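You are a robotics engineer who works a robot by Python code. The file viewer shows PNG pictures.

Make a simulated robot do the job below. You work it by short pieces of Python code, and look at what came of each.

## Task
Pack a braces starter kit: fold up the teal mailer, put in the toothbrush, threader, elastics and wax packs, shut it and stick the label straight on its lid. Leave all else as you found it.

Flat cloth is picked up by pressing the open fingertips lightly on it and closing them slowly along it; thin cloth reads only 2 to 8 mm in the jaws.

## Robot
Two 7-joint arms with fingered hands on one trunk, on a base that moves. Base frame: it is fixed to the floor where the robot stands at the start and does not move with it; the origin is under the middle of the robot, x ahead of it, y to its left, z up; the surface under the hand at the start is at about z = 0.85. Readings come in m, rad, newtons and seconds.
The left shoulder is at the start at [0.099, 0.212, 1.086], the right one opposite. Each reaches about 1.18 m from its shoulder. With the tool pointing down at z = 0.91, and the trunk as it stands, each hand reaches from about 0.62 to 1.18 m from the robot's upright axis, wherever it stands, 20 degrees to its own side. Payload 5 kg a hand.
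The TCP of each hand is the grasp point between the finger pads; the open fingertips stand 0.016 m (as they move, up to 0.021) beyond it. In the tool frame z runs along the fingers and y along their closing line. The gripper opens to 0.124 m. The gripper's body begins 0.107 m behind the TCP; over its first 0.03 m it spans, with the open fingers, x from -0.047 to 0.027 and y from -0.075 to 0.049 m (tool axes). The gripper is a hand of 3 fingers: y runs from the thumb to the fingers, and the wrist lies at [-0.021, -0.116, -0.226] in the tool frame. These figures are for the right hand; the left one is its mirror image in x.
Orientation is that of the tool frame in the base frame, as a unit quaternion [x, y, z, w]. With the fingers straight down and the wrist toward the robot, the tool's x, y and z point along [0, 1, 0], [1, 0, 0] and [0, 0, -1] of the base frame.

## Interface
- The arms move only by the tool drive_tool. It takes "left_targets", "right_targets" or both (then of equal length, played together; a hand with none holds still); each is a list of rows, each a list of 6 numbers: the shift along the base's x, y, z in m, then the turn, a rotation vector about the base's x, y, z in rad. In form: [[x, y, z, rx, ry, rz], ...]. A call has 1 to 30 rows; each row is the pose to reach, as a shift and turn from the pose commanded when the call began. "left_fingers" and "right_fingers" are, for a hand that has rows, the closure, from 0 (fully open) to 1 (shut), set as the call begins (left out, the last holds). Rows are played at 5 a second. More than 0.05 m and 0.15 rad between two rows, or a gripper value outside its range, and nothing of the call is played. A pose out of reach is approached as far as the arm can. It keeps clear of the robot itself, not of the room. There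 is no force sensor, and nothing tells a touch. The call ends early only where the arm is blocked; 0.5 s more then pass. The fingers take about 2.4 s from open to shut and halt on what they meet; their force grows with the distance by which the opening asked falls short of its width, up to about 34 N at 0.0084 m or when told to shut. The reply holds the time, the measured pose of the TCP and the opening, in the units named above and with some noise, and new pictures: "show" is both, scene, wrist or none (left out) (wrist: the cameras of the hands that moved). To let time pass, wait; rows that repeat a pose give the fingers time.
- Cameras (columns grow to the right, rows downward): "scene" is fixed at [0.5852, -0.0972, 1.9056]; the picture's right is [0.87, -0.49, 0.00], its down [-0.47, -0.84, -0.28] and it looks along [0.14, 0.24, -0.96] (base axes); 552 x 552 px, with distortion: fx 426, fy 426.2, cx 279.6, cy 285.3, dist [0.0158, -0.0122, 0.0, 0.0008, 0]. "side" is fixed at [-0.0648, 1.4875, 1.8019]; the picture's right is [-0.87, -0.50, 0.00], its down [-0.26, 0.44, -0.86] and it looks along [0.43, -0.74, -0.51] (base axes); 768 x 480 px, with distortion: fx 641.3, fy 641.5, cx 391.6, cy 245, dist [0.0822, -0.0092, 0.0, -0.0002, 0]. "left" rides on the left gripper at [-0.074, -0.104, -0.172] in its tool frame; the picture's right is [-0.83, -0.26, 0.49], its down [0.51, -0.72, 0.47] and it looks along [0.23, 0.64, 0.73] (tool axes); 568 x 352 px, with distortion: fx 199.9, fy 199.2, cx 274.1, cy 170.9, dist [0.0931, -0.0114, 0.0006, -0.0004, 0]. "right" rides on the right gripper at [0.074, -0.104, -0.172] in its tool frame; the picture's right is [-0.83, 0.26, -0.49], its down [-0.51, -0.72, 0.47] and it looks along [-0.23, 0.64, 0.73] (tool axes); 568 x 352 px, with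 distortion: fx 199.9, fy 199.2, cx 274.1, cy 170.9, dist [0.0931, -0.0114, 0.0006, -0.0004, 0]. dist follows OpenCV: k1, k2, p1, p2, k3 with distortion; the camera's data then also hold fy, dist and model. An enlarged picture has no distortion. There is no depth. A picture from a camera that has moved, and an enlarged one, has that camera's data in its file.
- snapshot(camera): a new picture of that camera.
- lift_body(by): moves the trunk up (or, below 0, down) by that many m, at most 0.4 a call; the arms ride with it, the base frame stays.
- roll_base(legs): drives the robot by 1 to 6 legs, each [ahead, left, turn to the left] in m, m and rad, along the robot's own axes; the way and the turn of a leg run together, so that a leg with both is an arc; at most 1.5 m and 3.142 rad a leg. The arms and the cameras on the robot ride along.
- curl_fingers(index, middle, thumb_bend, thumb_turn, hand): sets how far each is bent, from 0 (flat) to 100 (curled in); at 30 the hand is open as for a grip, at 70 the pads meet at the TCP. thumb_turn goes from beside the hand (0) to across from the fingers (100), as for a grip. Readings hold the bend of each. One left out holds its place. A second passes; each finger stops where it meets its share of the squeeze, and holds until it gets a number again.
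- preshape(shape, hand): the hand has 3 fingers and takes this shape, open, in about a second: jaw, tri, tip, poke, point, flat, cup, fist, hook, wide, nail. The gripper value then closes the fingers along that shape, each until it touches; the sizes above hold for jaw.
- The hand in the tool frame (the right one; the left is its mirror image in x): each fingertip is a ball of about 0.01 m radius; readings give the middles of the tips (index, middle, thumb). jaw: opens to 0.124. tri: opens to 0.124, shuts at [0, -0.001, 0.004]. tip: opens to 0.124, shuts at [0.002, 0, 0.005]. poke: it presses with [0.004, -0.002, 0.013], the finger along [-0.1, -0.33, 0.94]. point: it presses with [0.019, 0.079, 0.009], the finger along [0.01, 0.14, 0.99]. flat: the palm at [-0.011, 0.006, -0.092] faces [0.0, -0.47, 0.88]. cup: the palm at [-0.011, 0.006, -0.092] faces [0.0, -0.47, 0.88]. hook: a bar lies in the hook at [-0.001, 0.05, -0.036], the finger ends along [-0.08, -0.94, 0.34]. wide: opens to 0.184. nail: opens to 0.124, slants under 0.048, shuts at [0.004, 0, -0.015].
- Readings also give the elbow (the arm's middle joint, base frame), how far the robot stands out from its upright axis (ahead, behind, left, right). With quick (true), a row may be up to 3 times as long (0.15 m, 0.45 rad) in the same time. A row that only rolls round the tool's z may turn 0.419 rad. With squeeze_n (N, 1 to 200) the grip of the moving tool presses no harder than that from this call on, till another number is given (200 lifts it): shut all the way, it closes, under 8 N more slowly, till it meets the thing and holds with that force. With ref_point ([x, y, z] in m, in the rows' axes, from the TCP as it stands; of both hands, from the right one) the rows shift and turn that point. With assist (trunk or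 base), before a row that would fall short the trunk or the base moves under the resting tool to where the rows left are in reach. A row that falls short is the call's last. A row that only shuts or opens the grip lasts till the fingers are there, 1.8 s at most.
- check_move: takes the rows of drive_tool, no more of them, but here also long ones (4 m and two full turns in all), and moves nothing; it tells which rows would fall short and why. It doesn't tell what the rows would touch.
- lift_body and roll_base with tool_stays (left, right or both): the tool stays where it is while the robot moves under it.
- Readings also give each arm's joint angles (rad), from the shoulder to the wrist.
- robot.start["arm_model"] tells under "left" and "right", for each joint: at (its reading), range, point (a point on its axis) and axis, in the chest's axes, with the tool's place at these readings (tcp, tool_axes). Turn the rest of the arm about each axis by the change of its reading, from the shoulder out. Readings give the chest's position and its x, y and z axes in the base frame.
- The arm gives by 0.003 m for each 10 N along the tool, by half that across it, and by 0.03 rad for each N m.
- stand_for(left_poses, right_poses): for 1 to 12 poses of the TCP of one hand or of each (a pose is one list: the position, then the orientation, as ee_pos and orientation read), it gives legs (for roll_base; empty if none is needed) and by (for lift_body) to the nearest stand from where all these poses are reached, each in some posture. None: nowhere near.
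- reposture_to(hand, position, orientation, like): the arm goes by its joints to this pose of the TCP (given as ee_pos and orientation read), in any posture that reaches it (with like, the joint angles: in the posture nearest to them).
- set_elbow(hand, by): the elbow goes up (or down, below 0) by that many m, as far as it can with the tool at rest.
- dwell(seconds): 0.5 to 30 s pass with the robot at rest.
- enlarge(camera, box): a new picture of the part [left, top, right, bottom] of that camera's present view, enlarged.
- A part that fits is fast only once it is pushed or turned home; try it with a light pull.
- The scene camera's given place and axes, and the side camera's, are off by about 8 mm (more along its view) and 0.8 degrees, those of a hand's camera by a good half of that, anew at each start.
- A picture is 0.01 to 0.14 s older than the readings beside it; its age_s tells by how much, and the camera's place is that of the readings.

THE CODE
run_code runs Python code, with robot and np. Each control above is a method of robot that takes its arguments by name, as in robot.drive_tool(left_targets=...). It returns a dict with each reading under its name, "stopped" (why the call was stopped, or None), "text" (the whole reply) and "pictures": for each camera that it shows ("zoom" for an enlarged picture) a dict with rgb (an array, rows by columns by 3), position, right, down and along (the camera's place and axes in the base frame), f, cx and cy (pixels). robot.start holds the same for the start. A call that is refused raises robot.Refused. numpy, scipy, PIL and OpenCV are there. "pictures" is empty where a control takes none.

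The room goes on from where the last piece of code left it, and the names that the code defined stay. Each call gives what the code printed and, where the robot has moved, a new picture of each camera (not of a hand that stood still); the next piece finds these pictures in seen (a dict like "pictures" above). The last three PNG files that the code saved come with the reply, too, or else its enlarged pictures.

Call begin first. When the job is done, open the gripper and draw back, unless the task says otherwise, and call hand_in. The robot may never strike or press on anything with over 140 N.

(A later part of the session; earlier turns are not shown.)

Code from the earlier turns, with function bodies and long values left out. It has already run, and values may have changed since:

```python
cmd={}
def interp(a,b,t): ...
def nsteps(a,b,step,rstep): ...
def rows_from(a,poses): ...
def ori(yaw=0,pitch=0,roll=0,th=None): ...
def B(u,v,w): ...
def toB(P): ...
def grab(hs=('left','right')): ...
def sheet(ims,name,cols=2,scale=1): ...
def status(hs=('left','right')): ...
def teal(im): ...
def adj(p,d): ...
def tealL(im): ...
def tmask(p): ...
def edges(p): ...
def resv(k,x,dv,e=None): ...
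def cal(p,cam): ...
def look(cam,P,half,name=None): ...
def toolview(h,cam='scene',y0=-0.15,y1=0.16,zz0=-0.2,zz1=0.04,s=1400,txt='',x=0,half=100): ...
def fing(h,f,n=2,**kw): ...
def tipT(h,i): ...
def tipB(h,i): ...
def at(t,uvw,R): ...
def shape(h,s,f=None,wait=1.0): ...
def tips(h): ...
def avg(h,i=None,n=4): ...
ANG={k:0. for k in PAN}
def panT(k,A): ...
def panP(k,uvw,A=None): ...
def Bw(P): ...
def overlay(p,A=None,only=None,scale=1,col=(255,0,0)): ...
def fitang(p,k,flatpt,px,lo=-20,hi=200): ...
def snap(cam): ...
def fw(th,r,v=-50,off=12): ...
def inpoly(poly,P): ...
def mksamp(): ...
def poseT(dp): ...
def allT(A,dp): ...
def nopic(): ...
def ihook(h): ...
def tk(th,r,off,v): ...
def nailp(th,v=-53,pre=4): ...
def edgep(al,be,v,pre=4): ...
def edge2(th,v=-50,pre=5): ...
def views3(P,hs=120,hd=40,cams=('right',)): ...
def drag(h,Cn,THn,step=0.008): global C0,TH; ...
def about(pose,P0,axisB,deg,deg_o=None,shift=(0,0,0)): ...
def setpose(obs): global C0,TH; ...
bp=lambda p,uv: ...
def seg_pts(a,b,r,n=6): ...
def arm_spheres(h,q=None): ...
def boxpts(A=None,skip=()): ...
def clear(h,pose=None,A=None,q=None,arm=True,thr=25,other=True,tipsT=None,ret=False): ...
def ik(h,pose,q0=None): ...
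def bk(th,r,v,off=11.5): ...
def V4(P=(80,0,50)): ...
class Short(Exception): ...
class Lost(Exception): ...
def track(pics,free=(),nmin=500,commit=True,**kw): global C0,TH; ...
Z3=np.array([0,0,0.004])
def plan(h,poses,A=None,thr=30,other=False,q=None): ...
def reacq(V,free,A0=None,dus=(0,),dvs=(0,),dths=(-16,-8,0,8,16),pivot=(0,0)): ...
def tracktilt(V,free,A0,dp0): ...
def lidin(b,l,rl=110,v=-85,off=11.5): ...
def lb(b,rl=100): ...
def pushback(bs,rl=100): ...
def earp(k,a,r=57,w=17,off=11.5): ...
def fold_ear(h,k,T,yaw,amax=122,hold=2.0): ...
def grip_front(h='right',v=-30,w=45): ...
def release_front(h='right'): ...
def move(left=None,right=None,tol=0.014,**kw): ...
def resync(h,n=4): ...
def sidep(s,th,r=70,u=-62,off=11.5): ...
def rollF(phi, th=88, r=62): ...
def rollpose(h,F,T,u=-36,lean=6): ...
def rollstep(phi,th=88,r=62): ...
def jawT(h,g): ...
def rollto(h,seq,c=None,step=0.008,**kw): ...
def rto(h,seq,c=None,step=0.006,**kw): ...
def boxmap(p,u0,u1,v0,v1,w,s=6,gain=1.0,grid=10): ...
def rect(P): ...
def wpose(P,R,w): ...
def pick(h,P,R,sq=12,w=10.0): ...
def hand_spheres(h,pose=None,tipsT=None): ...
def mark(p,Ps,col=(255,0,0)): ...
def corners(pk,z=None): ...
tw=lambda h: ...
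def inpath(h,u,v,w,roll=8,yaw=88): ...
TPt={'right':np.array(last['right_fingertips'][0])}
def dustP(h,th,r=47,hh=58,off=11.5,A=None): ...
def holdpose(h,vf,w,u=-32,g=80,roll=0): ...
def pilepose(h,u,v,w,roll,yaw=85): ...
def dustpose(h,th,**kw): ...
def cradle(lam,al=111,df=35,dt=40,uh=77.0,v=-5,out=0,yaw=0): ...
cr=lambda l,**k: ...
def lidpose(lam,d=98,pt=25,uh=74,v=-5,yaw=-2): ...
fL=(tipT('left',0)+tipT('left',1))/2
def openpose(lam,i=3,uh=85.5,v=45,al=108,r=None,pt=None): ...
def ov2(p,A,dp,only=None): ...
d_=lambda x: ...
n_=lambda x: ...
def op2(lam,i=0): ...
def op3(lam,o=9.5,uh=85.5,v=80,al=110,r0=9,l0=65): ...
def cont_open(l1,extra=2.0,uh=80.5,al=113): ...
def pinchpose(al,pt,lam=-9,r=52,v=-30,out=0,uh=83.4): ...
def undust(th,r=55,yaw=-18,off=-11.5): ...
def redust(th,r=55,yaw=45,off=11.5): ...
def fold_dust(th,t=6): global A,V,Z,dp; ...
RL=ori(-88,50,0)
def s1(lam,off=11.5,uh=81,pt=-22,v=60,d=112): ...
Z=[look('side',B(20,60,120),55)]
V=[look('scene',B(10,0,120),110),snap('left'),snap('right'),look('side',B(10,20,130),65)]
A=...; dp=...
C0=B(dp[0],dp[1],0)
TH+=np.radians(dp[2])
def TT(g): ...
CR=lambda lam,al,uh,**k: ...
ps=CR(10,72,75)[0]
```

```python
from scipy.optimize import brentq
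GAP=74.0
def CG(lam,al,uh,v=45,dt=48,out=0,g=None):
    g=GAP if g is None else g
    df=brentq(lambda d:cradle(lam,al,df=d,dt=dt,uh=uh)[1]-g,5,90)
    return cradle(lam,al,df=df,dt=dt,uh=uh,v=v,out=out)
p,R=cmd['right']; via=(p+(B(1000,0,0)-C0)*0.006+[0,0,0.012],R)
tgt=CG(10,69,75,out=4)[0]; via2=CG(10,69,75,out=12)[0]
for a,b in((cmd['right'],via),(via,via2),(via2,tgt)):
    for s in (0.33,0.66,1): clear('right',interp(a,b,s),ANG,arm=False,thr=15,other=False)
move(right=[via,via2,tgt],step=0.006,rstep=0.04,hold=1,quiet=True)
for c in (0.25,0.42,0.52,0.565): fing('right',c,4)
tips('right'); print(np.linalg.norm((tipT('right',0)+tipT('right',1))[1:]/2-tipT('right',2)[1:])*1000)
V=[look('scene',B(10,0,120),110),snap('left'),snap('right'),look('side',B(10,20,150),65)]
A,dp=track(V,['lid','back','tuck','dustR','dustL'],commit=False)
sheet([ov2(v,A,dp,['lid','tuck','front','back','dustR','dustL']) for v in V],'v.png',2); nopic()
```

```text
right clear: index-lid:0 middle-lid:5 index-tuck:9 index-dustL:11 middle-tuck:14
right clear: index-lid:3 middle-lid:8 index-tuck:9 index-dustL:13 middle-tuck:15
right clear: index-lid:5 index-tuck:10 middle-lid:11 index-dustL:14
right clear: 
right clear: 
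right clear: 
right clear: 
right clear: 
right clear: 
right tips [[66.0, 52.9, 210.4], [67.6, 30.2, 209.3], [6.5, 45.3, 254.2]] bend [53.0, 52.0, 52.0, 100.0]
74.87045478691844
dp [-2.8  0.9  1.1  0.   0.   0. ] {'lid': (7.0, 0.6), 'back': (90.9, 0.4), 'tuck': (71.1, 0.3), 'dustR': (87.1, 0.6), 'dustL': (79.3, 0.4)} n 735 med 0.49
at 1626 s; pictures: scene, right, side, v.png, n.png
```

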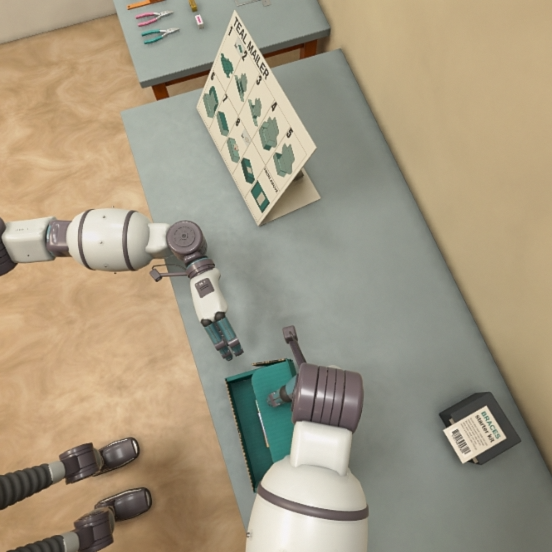

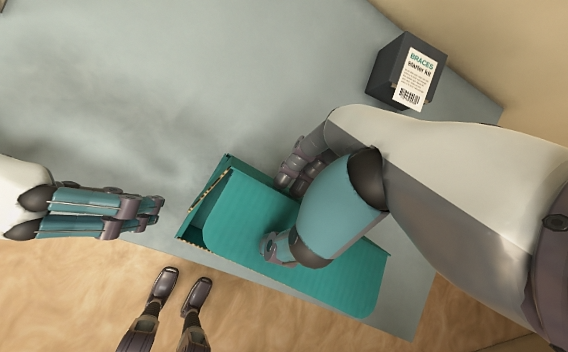

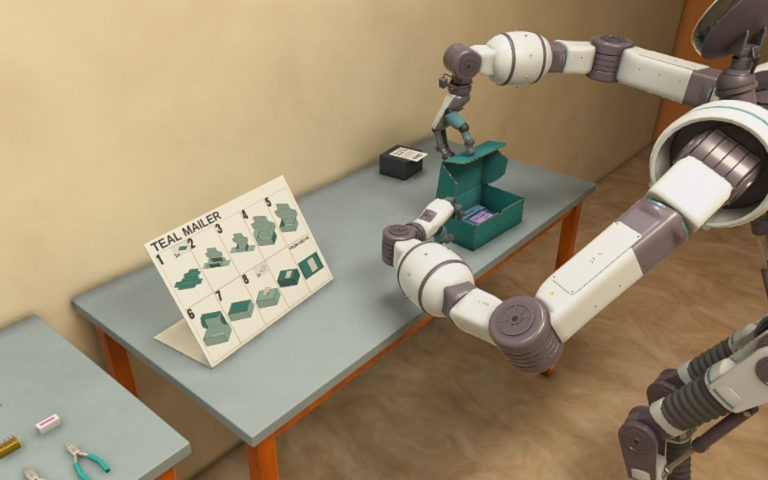

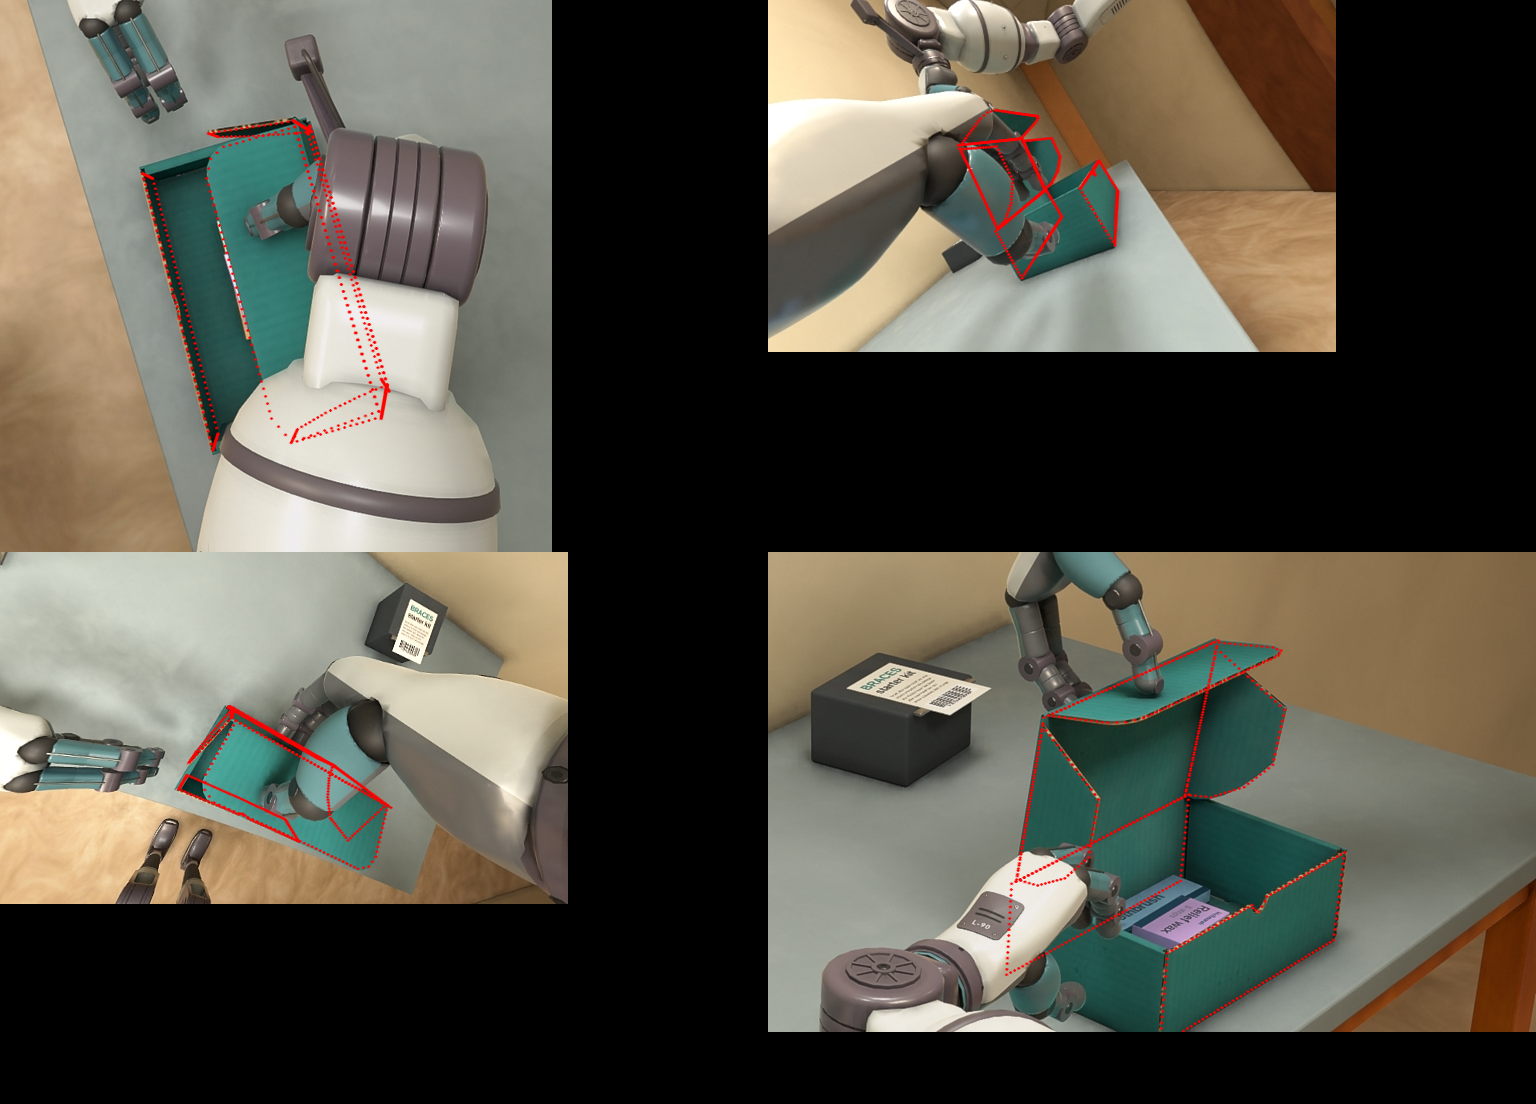

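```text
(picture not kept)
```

```python
C0=B(dp[0],dp[1],0); TH+=np.radians(dp[2]); ANG.update(A)
move(right=[CG(8,a,77)[0] for a in (70,76,82,88)],step=0.003,rstep=0.03,hold=1); tips('right')
p,R=cmd['left']; move(left=at(Z3,(-10,260,125),ori(-82,35,0)),step=0.012,rstep=0.06,quiet=True)
shape('left','point',None)
V=[look('scene',B(10,0,120),110),snap('left'),snap('right'),look('side',B(10,20,150),65)]
A,dp=track(V,['lid','back','tuck','dustR','dustL'],commit=True,A0=dict(ANG,tuck=87))
def gd(th,off=11.5,A=None,r=55,hh=85): return at(TPt['left'],dustP('left',th,r=r,hh=hh,off=off,A=A),ori(-82,35,0))
plan('left',[gd(79,off=30),gd(80),gd(100),gd(93,A=dict(ANG,lid=28))],A=[ANG,ANG,dict(ANG,dustL=100),dict(ANG,lid=28,dustL=93)],thr=30,other=True)
sheet([ov2(v,A,np.zeros(6),['lid','tuck','front','back','dustR','dustL']) for v in V],'v.png',2); nopic()
```

```text
R B [ 42.2  45.2 222.6] err [0.4 0.2 0.3] rot [ 0.003 -0.001 -0.001] gap 0.0522 q [ 2.03  0.35 -1.57  1.47  1.5  -1.54  1.18] elbow [-156. -372.  463.]
right tips [[71.0, 53.2, 201.0], [72.6, 30.5, 199.9], [7.7, 44.9, 237.9]] bend [53.0, 52.0, 55.0, 100.0]
dp [ 0.4 -0.3  0.1  0.   0.   0. ] {'lid': (7.9, 0.5), 'back': (90.4, 0.3), 'tuck': (87.7, 0.3), 'dustR': (85.1, 0.6), 'dustL': (79.4, 0.3)} n 657 med 0.37
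0 [ 1.16  0.87 -0.72  1.42  2.27 -1.22 -1.36] 0.0 left clear: index-dustL:18
1 [ 1.15  0.87 -0.73  1.45  2.26 -1.19 -1.34] 0.0 left clear: index-dustL:-2
2 [ 1.15  0.86 -0.74  1.49  2.24 -1.15 -1.32] 0.0 left clear: index-dustL:-1 index-tuck:27
3 [ 1.08  0.89 -0.73  1.52  2.26 -1.13 -1.37] 0.0 left clear: index-dustL:-1
at 1633 s; pictures: scene, right, left, side, v.png, n.png
```

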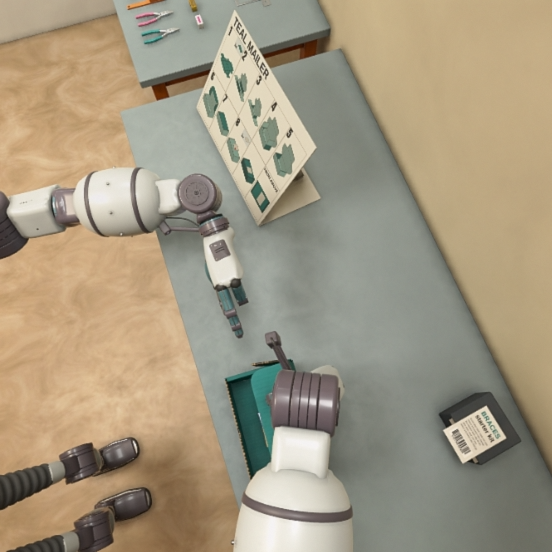

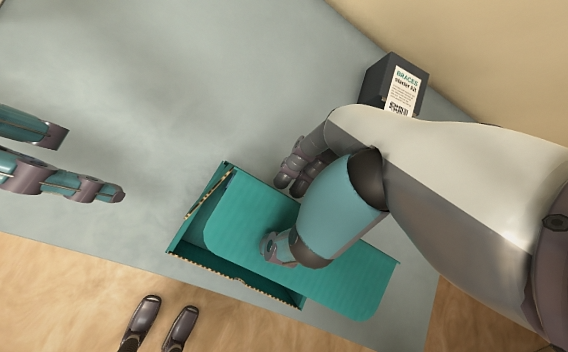

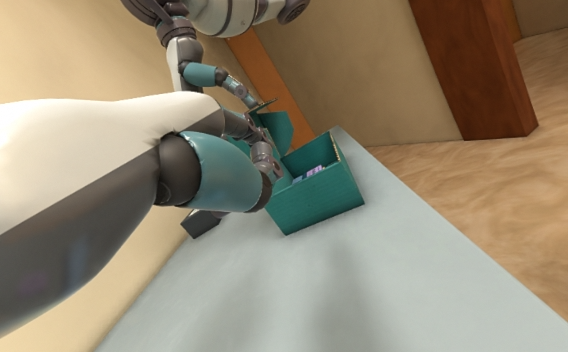

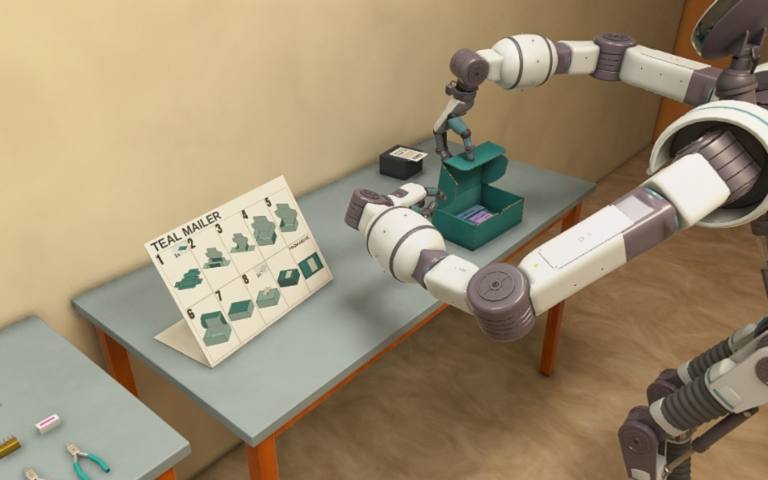

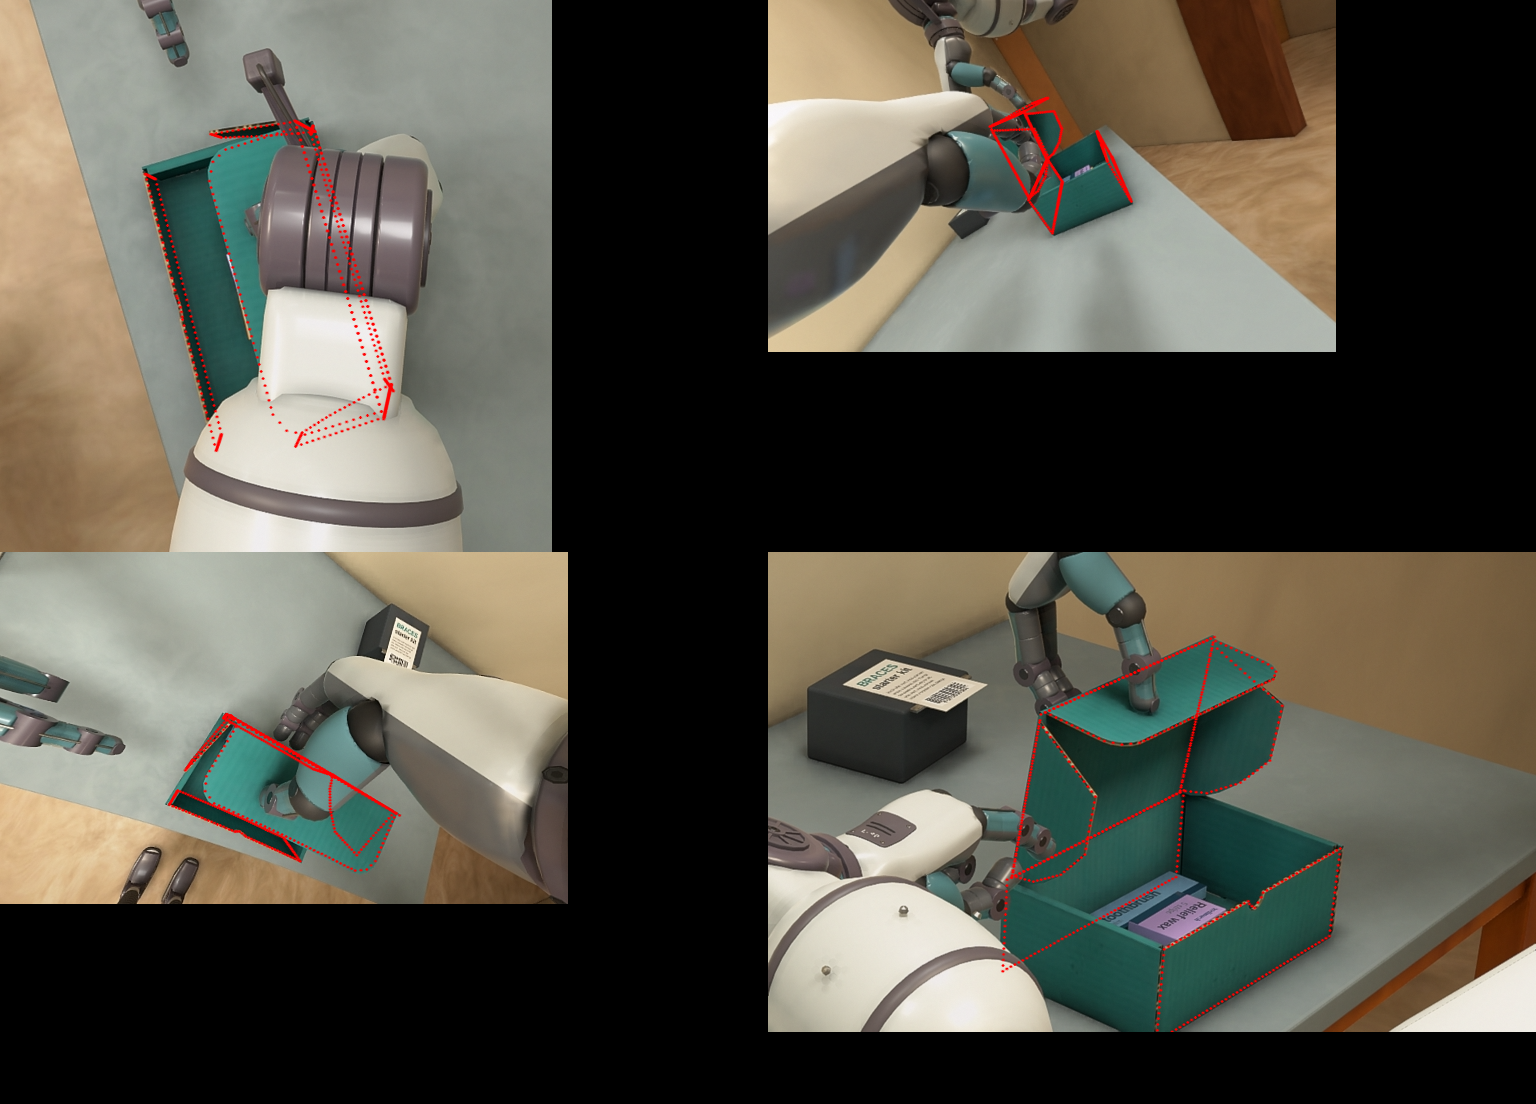

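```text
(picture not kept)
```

```python
move(left=gd(79,off=30),step=0.012,quiet=True); move(left=[gd(80),gd(86),gd(92)],step=0.003,hold=1)
V=[look('scene',B(10,0,120),110),snap('left'),snap('right'),look('side',B(10,20,150),65)]
A,dp=track(V,['lid','back','tuck','dustR','dustL'],commit=True,A0=dict(ANG,dustL=94)); Z=[V[2],V[3]]
Ls=np.linspace(11,22,4)
move(right=[CG(l,88,76)[0] for l in Ls],left=[gd(91,A=dict(ANG,back=91.5,lid=l-1.5)) for l in Ls],step=0.004,rstep=0.03,hold=1)
V=[look('scene',B(10,0,120),110),snap('left'),snap('right'),look('side',B(10,20,150),65)]
A,dp=track(V,['lid','back','tuck','dustR','dustL'],commit=False,A0=dict(ANG,lid=20.5,back=91.5))
sheet(Z+[ov2(v,A,dp,['lid','tuck','front','back','dustR','dustL']) for v in (V[2],V[3])],'v.png',2); nopic()
```

```text
L B [ 20.6 183.7 117.8] err [-0.1 -1.2  1.4] rot [-0.001  0.003 -0.005] gap 0.0 q [ 1.14  0.86 -0.73  1.48  2.25 -1.17 -1.33] elbow [-416.  520.  213.]
dp [-0.   0.8  0.2  0.   0.   0. ] {'lid': (11.9, 0.5), 'back': (88.4, 0.3), 'tuck': (84.3, 0.3), 'dustR': (83.6, 0.7), 'dustL': (98.6, 0.4)} n 730 med 0.58
L B [  2.7 183.9  98.7] err [-0.6 -2.   0.3] rot [-0.003  0.002 -0.004] gap 0.119 q [ 1.09  0.89 -0.73  1.52  2.26 -1.14 -1.35] elbow [-436.  532.  210.]
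R B [ 10.6  45.1 210.1] err [2.1 0.1 0.4] rot [-0.004  0.003  0.002] gap 0.0538 q [ 2.04  0.41 -1.62  1.74  1.26 -1.47  1.4 ] elbow [-162. -401.  469.]
dp [-1.3  0.4 -0.3  0.   0.   0. ] {'lid': (20.8, 0.4), 'back': (90.4, 0.2), 'tuck': (87.9, 0.3), 'dustR': (85.1, 0.5), 'dustL': (97.8, 0.4)} n 578 med 0.5
at 1640 s; pictures: scene, right, left, side, v.png, n.png
```

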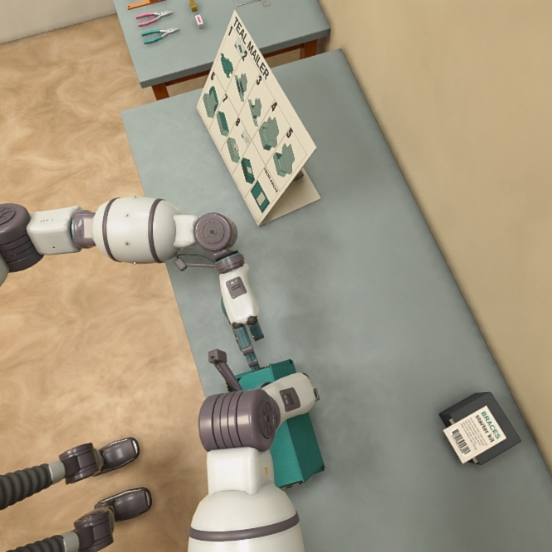

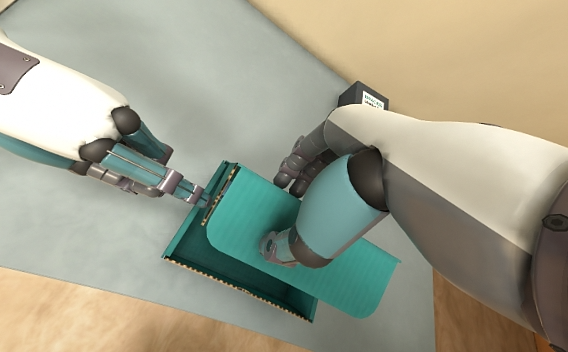

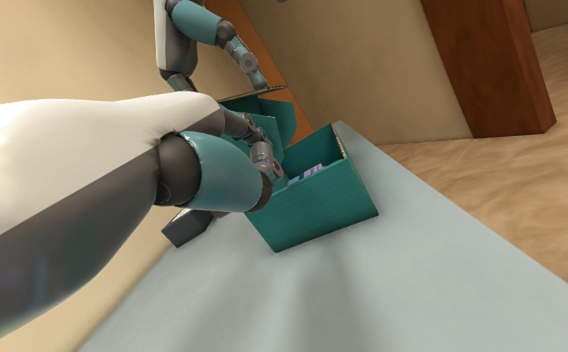

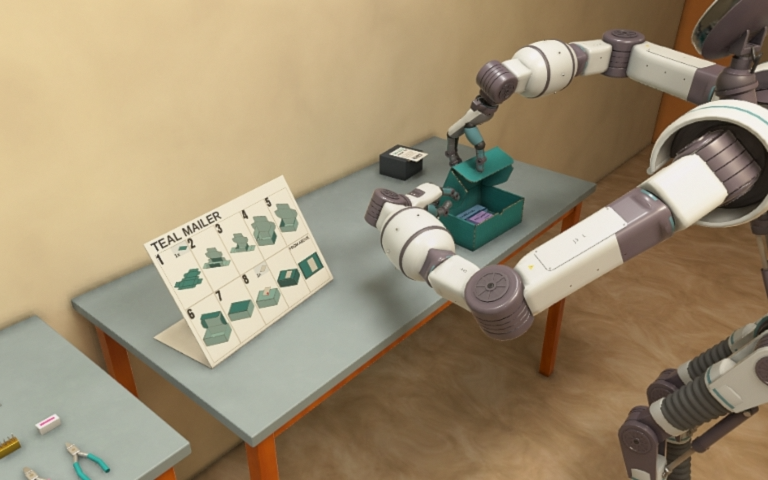

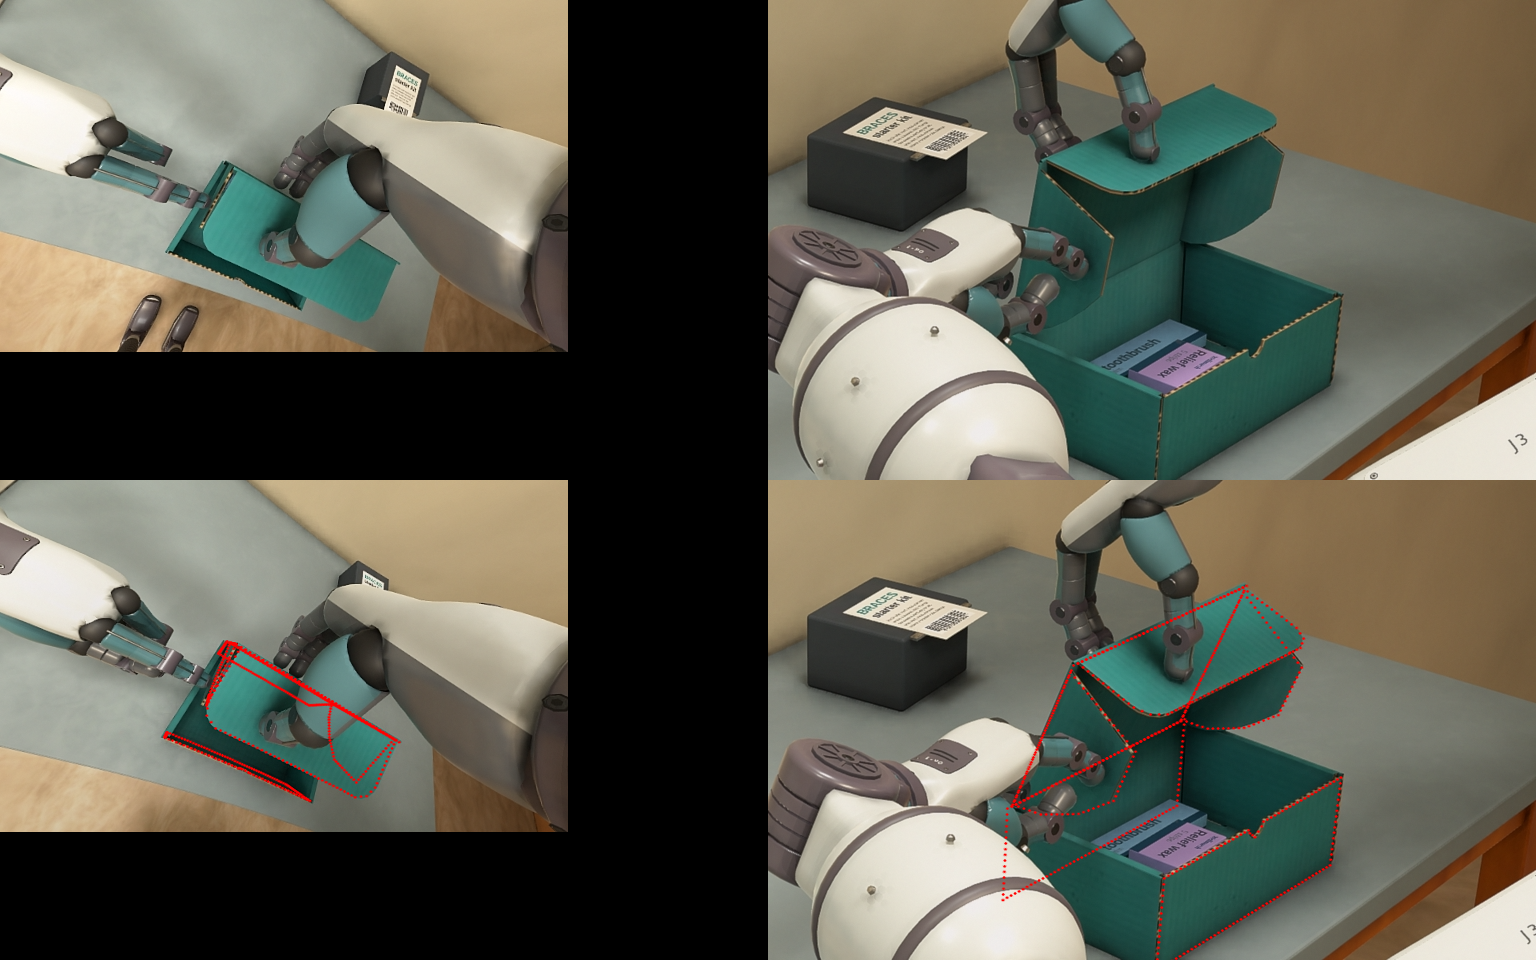

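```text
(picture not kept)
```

```python
C0=B(dp[0],dp[1],0); TH+=np.radians(dp[2]); ANG.update(A)
Ls=np.linspace(25,36,4)
move(right=[CG(l,88,77)[0] for l in Ls],left=[gd(88,A=dict(ANG,back=91,lid=l-1.5)) for l in Ls],step=0.004,rstep=0.03,hold=1)
V=[look('scene',B(10,0,120),110),snap('left'),snap('right'),look('side',B(0,20,130),60)]
A,dp=track(V,['lid','back','tuck','dustR','dustL'],commit=False,A0=dict(ANG,lid=34.5,back=91,dustL=94,dustR=87))
sheet([ov2(v,A,dp,['lid','tuck','front','back','dustR','dustL']) for v in V[:3]]+[V[3]],'v.png',2); nopic()
```

```text
L B [ -7.9 187.9  79.3] err [-1.1 -1.   1.5] rot [-0.003  0.002  0.001] gap 0.0 q [ 1.05  0.9  -0.72  1.52  2.26 -1.13 -1.38] elbow [-446.  531.  200.]
R B [-18.2  45.2 189.5] err [ 0.5  0.2 -0.2] rot [-0.002  0.002  0.003] gap 0.0546 q [ 2.05  0.44 -1.7   1.96  0.97 -1.48  1.64] elbow [-165. -414.  469.]
dp [-16.4   1.2  -0.3   0.    0.    0. ] {'lid': (31.1, 0.3), 'back': (89.2, 0.2), 'tuck': (100.3, 0.2), 'dustR': (86.4, 0.3), 'dustL': (95.5, 0.4)} n 616 med 0.74
at 1643 s; pictures: scene, right, left, side, v.png, n.png
```

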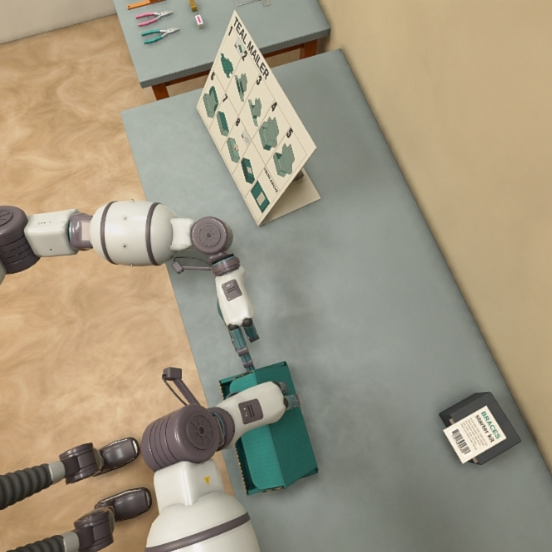

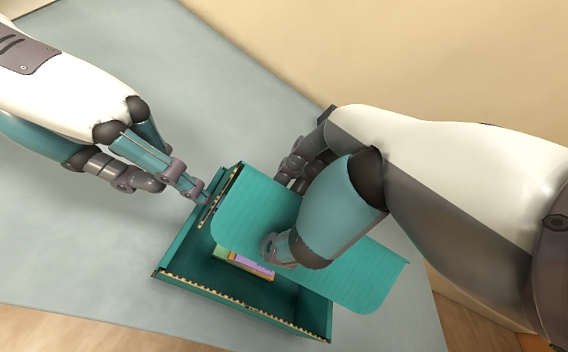

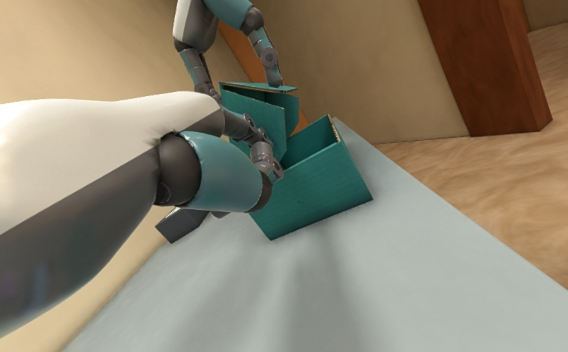

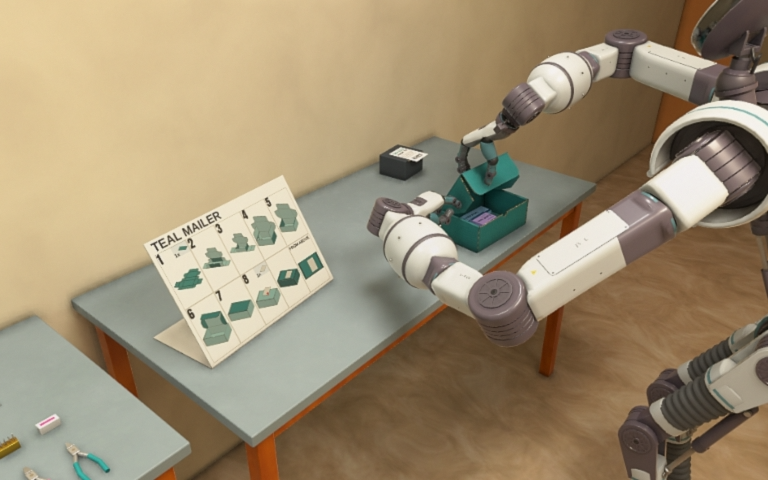

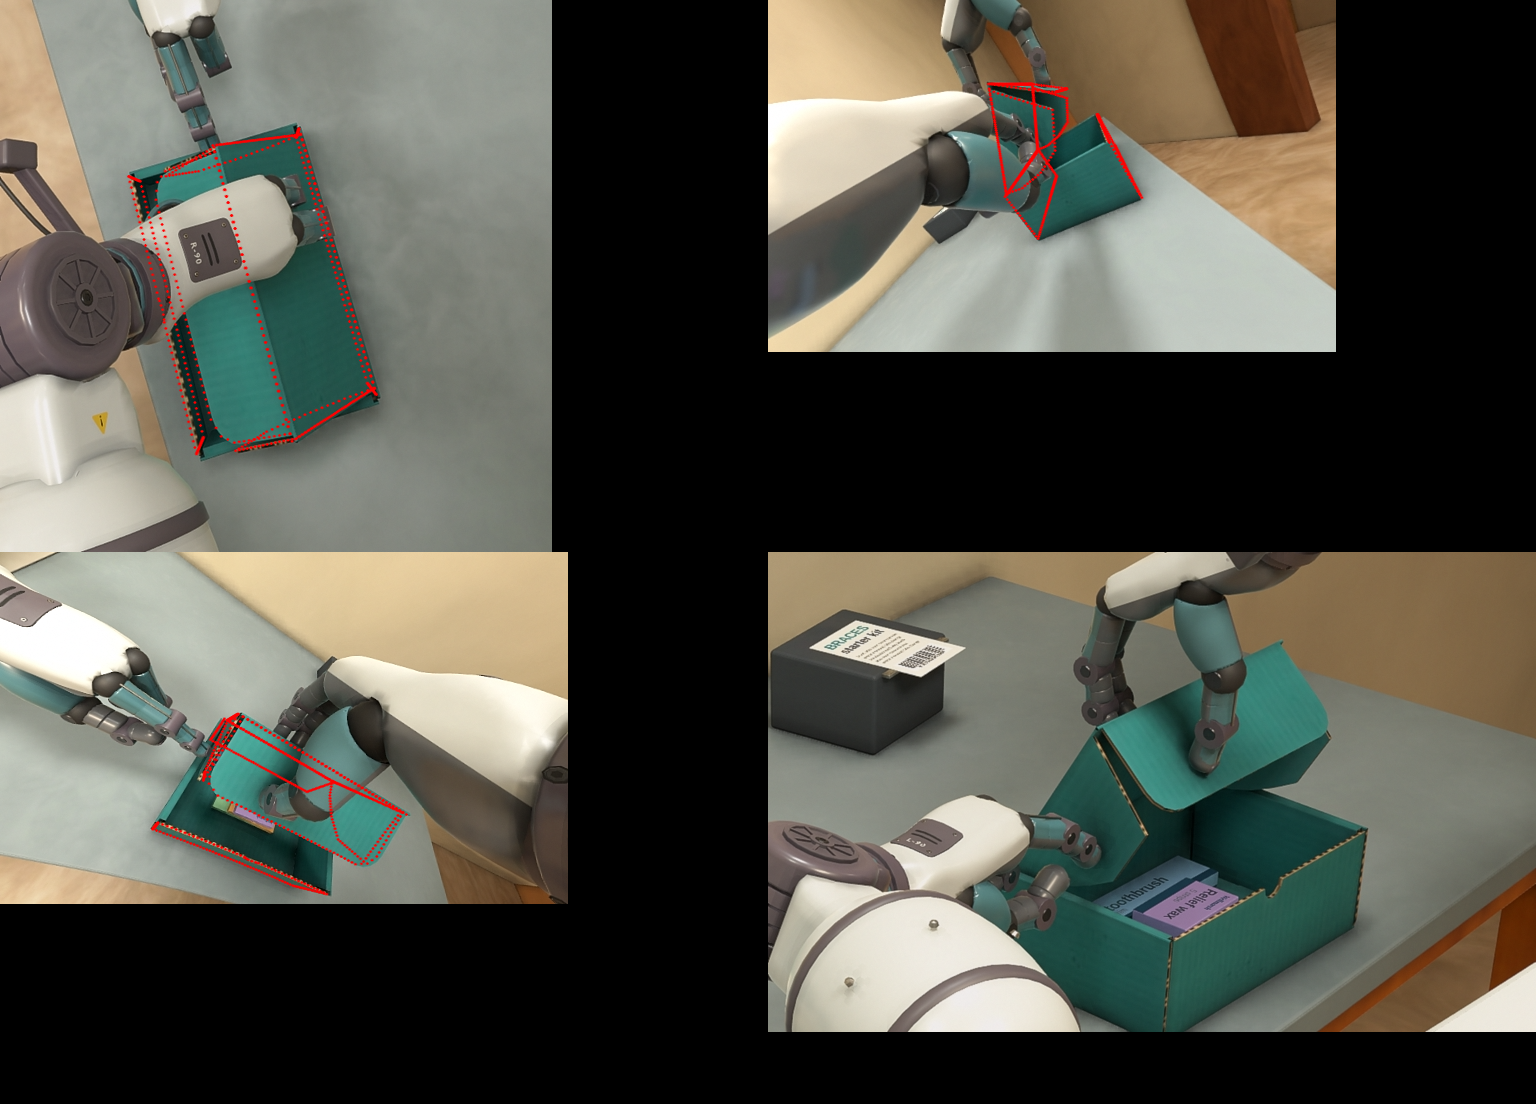

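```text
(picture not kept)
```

```python
A,dp=track(V,['lid','back','tuck','dustR','dustL','sideR','sideL','front'],commit=False,A0=dict(ANG,**{k:A[k] for k in ('lid','back','tuck','dustR','dustL')}),dp0=dp,rng=(5,3,2.5,2))
C0=B(dp[0],dp[1],0); TH+=np.radians(dp[2]); ANG.update(A); print(C0,np.degrees(TH))
Z=[look('side',B(30,-110,95),28),look('scene',B(20,-115,100),35),look('left',B(30,-110,95),35),look('side',B(30,110,95),28)]
sheet(Z,'v.png',2); tips('right'); tips('left')
Ts=allT(ANG,np.zeros(6))
print('thumb in tuck',np.round((np.linalg.inv(Ts['tuck'])@np.r_[tipB('right',2),1])[:3]-[308.6,0,1.5],1),'index in lid',np.round((np.linalg.inv(Ts['lid'])@np.r_[tipB('right',0),1])[:3]-[308.6,0,1.5],1),np.round((np.linalg.inv(Ts['lid'])@np.r_[tipB('right',1),1])[:3]-[308.6,0,1.5],1))
print([np.round(toB(np.array([0.437+0.18*(y+0.08),y,0.851]))) for y in (0.02,-0.1,-0.22)])
```

```text
dp [-16.1   0.4  -0.1   0.    0.    0. ] {'lid': (31.1, 0.2), 'back': (89.2, 0.2), 'tuck': (100.2, 0.2), 'dustR': (87.6, 0.4), 'dustL': (94.7, 0.4), 'sideR': (87.6, 0.5), 'sideL': (87.2, 0.3), 'front': (89.5, 0.1)} n 621 med 0.66
[ 0.5534 -0.115   0.851 ] -13.548119291532409
right tips [[33.2, 54.1, 183.8], [35.1, 29.4, 184.0], [-41.0, 44.9, 187.7]] bend [53.0, 52.0, 52.0, 100.0]
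left tips [[-2.1, 123.5, 123.4], [15.0, 236.9, 130.8], [-13.7, 173.1, 127.8]] bend [28.0, 100.0, 99.0, 87.0]
thumb in tuck [ 50.7  44.9 -11.7] index in lid [-38.2  54.1 -10.1] [-39.   29.4 -11.9]
[array([-127.,  108.,    0.]), array([-120.,  -14.,    0.]), array([-113., -135.,    0.])]
at 1643 s; pictures: v.png
```

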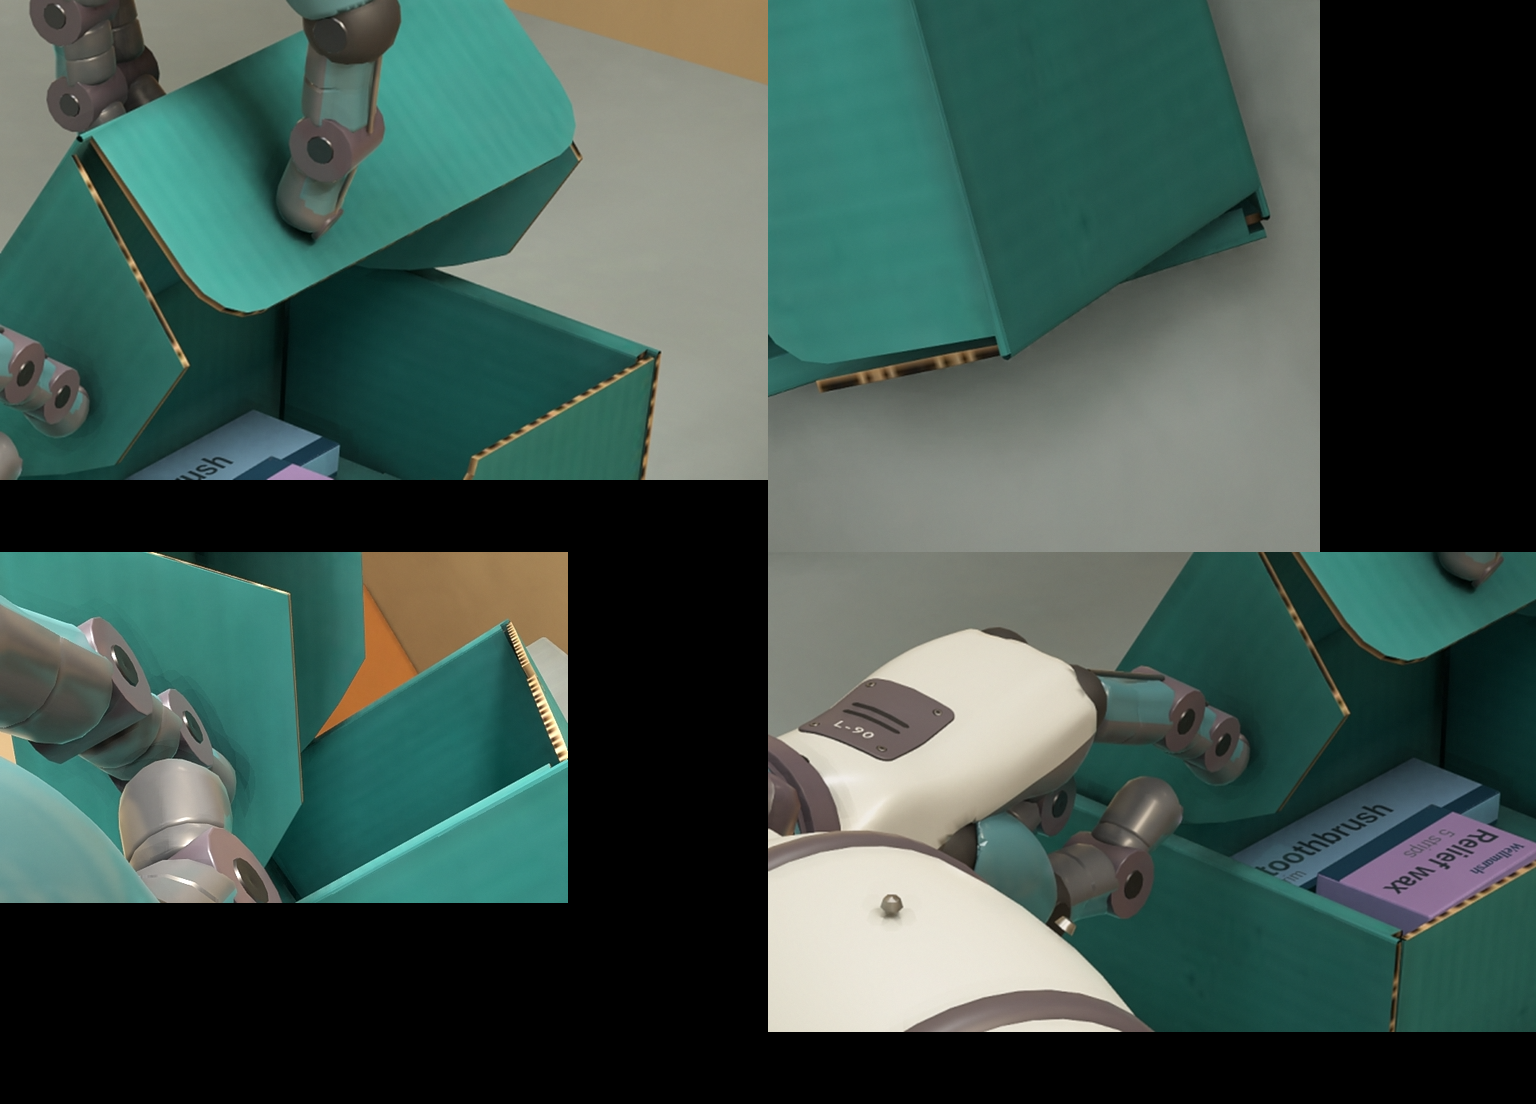

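```python
RG=cmd['left'][1]
move(left=[at(TPt['left'],(-2,126,105),RG),at(TPt['left'],(-2,126,97),RG)],step=0.004,hold=1); tips('left')
move(left=at(TPt['left'],(-2,126.5,88),RG),step=0.002,hold=1); tips('left')
V=[look('scene',B(10,0,120),110),snap('left'),snap('right'),look('side',B(0,20,130),60)]
A,dp=track(V,['lid','back','tuck','dustR','dustL','sideL'],commit=True,rng=(5,3,2.5,2))
Z=[look('side',B(10,110,95),28),look('right',B(0,118,95),35)]
lam=ANG['lid']+ANG['back']-90
c=CG(lam,ANG['tuck'],78.3-83*np.sin(np.radians(ANG['back']-90)),dt=50.5); print(toB(c[0][0]),c[2],toB(cmd['right'][0]),np.degrees((c[0][1]*cmd['right'][1].inv()).as_rotvec()))
sheet(Z+[V[0],V[3]],'v.png',2); nopic()
```

```text
L B [  8.2 189.8  55.2] err [ 0.2 -1.4  2.4] rot [-0.002  0.001  0.004] gap 0.0 q [ 1.03  0.88 -0.73  1.49  2.26 -1.14 -1.43] elbow [-434.  521.  196.]
left tips [[-1.5, 125.7, 99.2], [15.3, 239.1, 106.8], [-13.3, 175.2, 103.6]] bend [28.0, 100.0, 99.0, 87.0]
L B [  7.4 190.3  45.8] err [-0.5 -1.3  2. ] rot [-0.005  0.003  0.003] gap 0.0 q [ 1.02  0.88 -0.72  1.48  2.26 -1.14 -1.44] elbow [-435.  517.  193.]
left tips [[-1.7, 124.3, 91.5], [14.7, 239.8, 97.2], [-14.0, 175.9, 94.3]] bend [28.0, 100.0, 99.0, 87.0]
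dp [-0.   0.2 -0.1  0.   0.   0. ] {'lid': (32.1, 0.3), 'back': (88.1, 0.2), 'tuck': (97.7, 0.3), 'dustR': (87.0, 0.4), 'dustL': (91.3, 0.4), 'sideL': (87.5, 0.3)} n 583 med 0.75
[ -2.6664  45.     193.1428] -1.4007118849601854 [ -2.792   44.4041 189.6899] [ 0.0848  0.3526 -0.2247]
at 1647 s; pictures: scene, left, side, v.png, n.png
```

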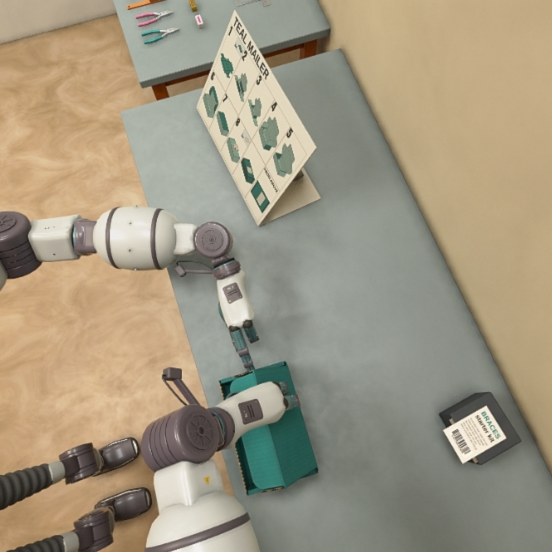

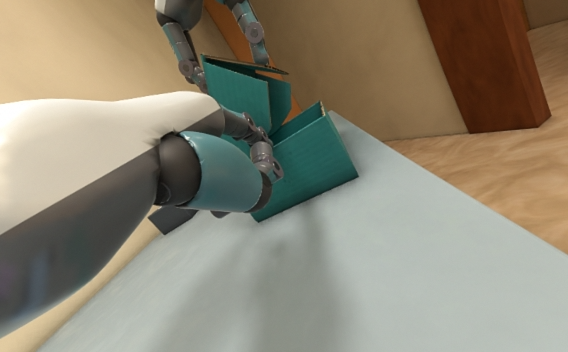

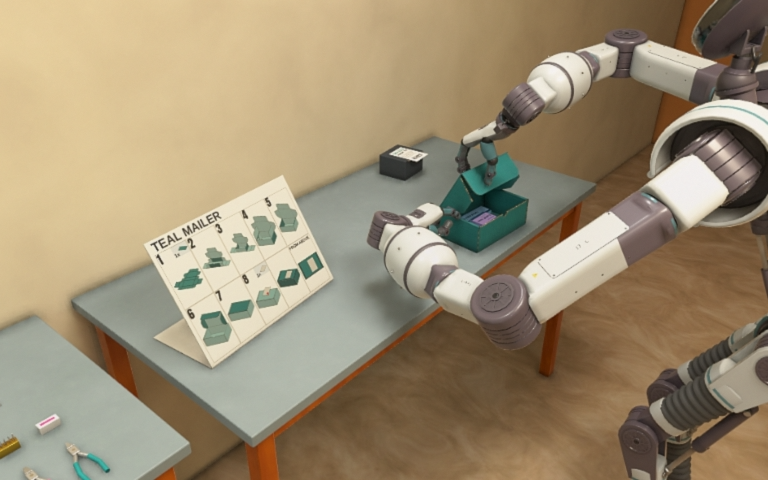

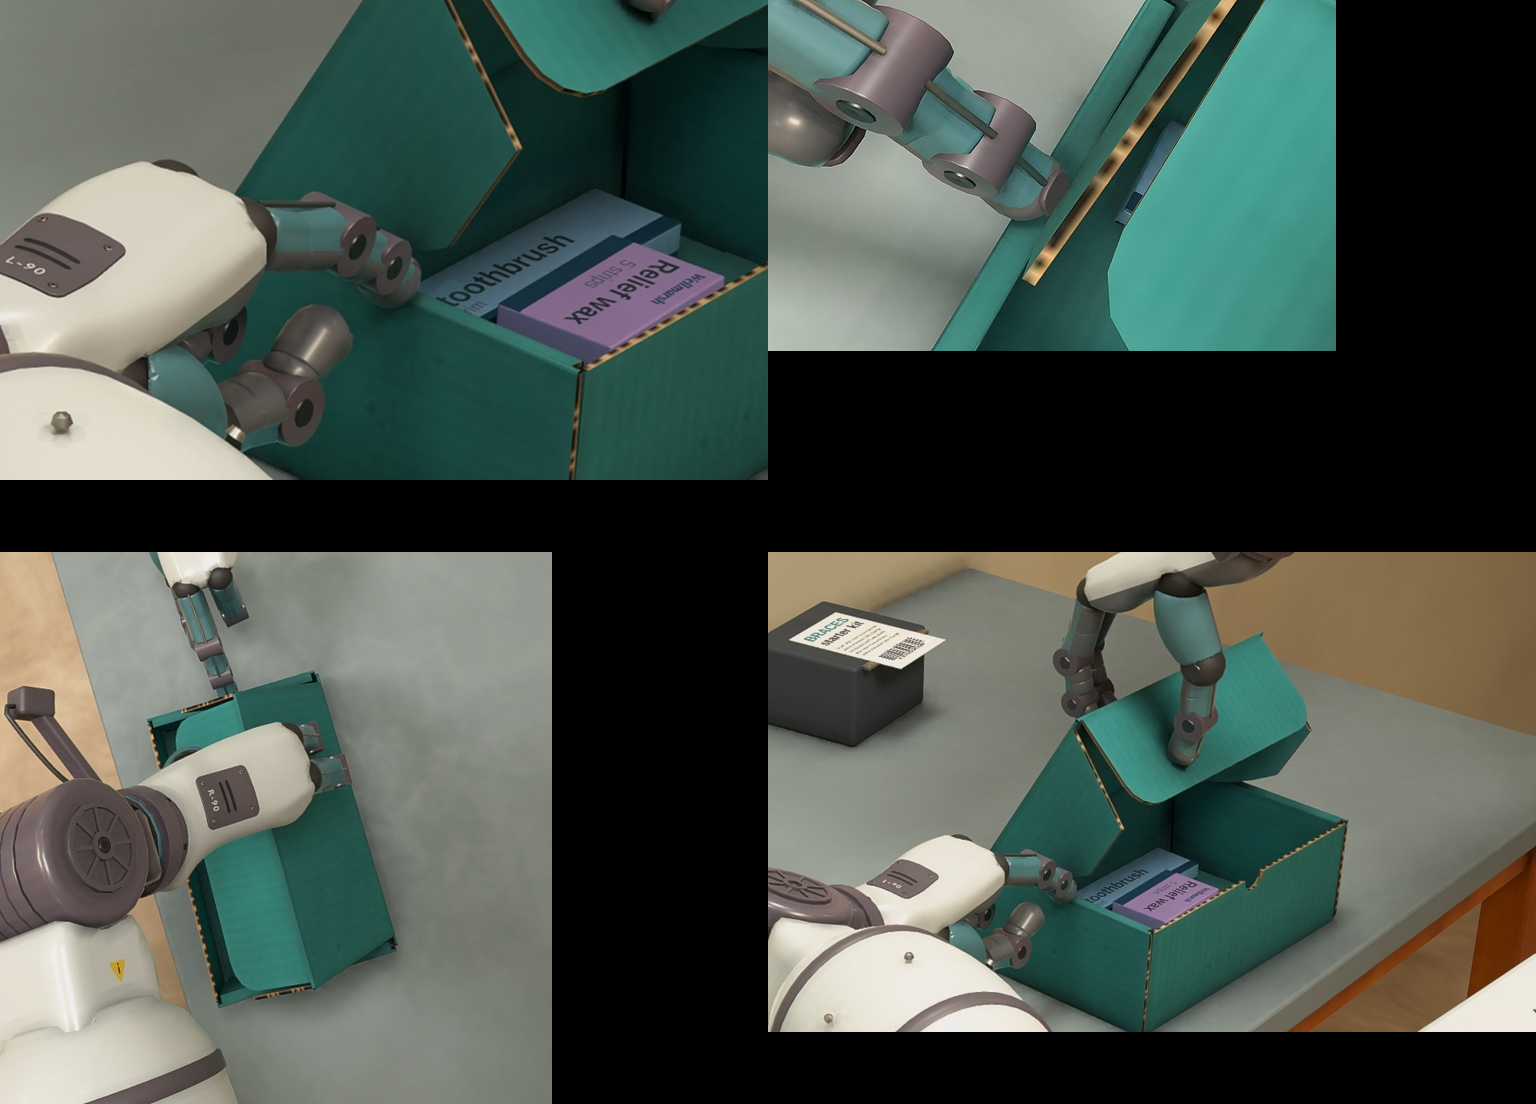

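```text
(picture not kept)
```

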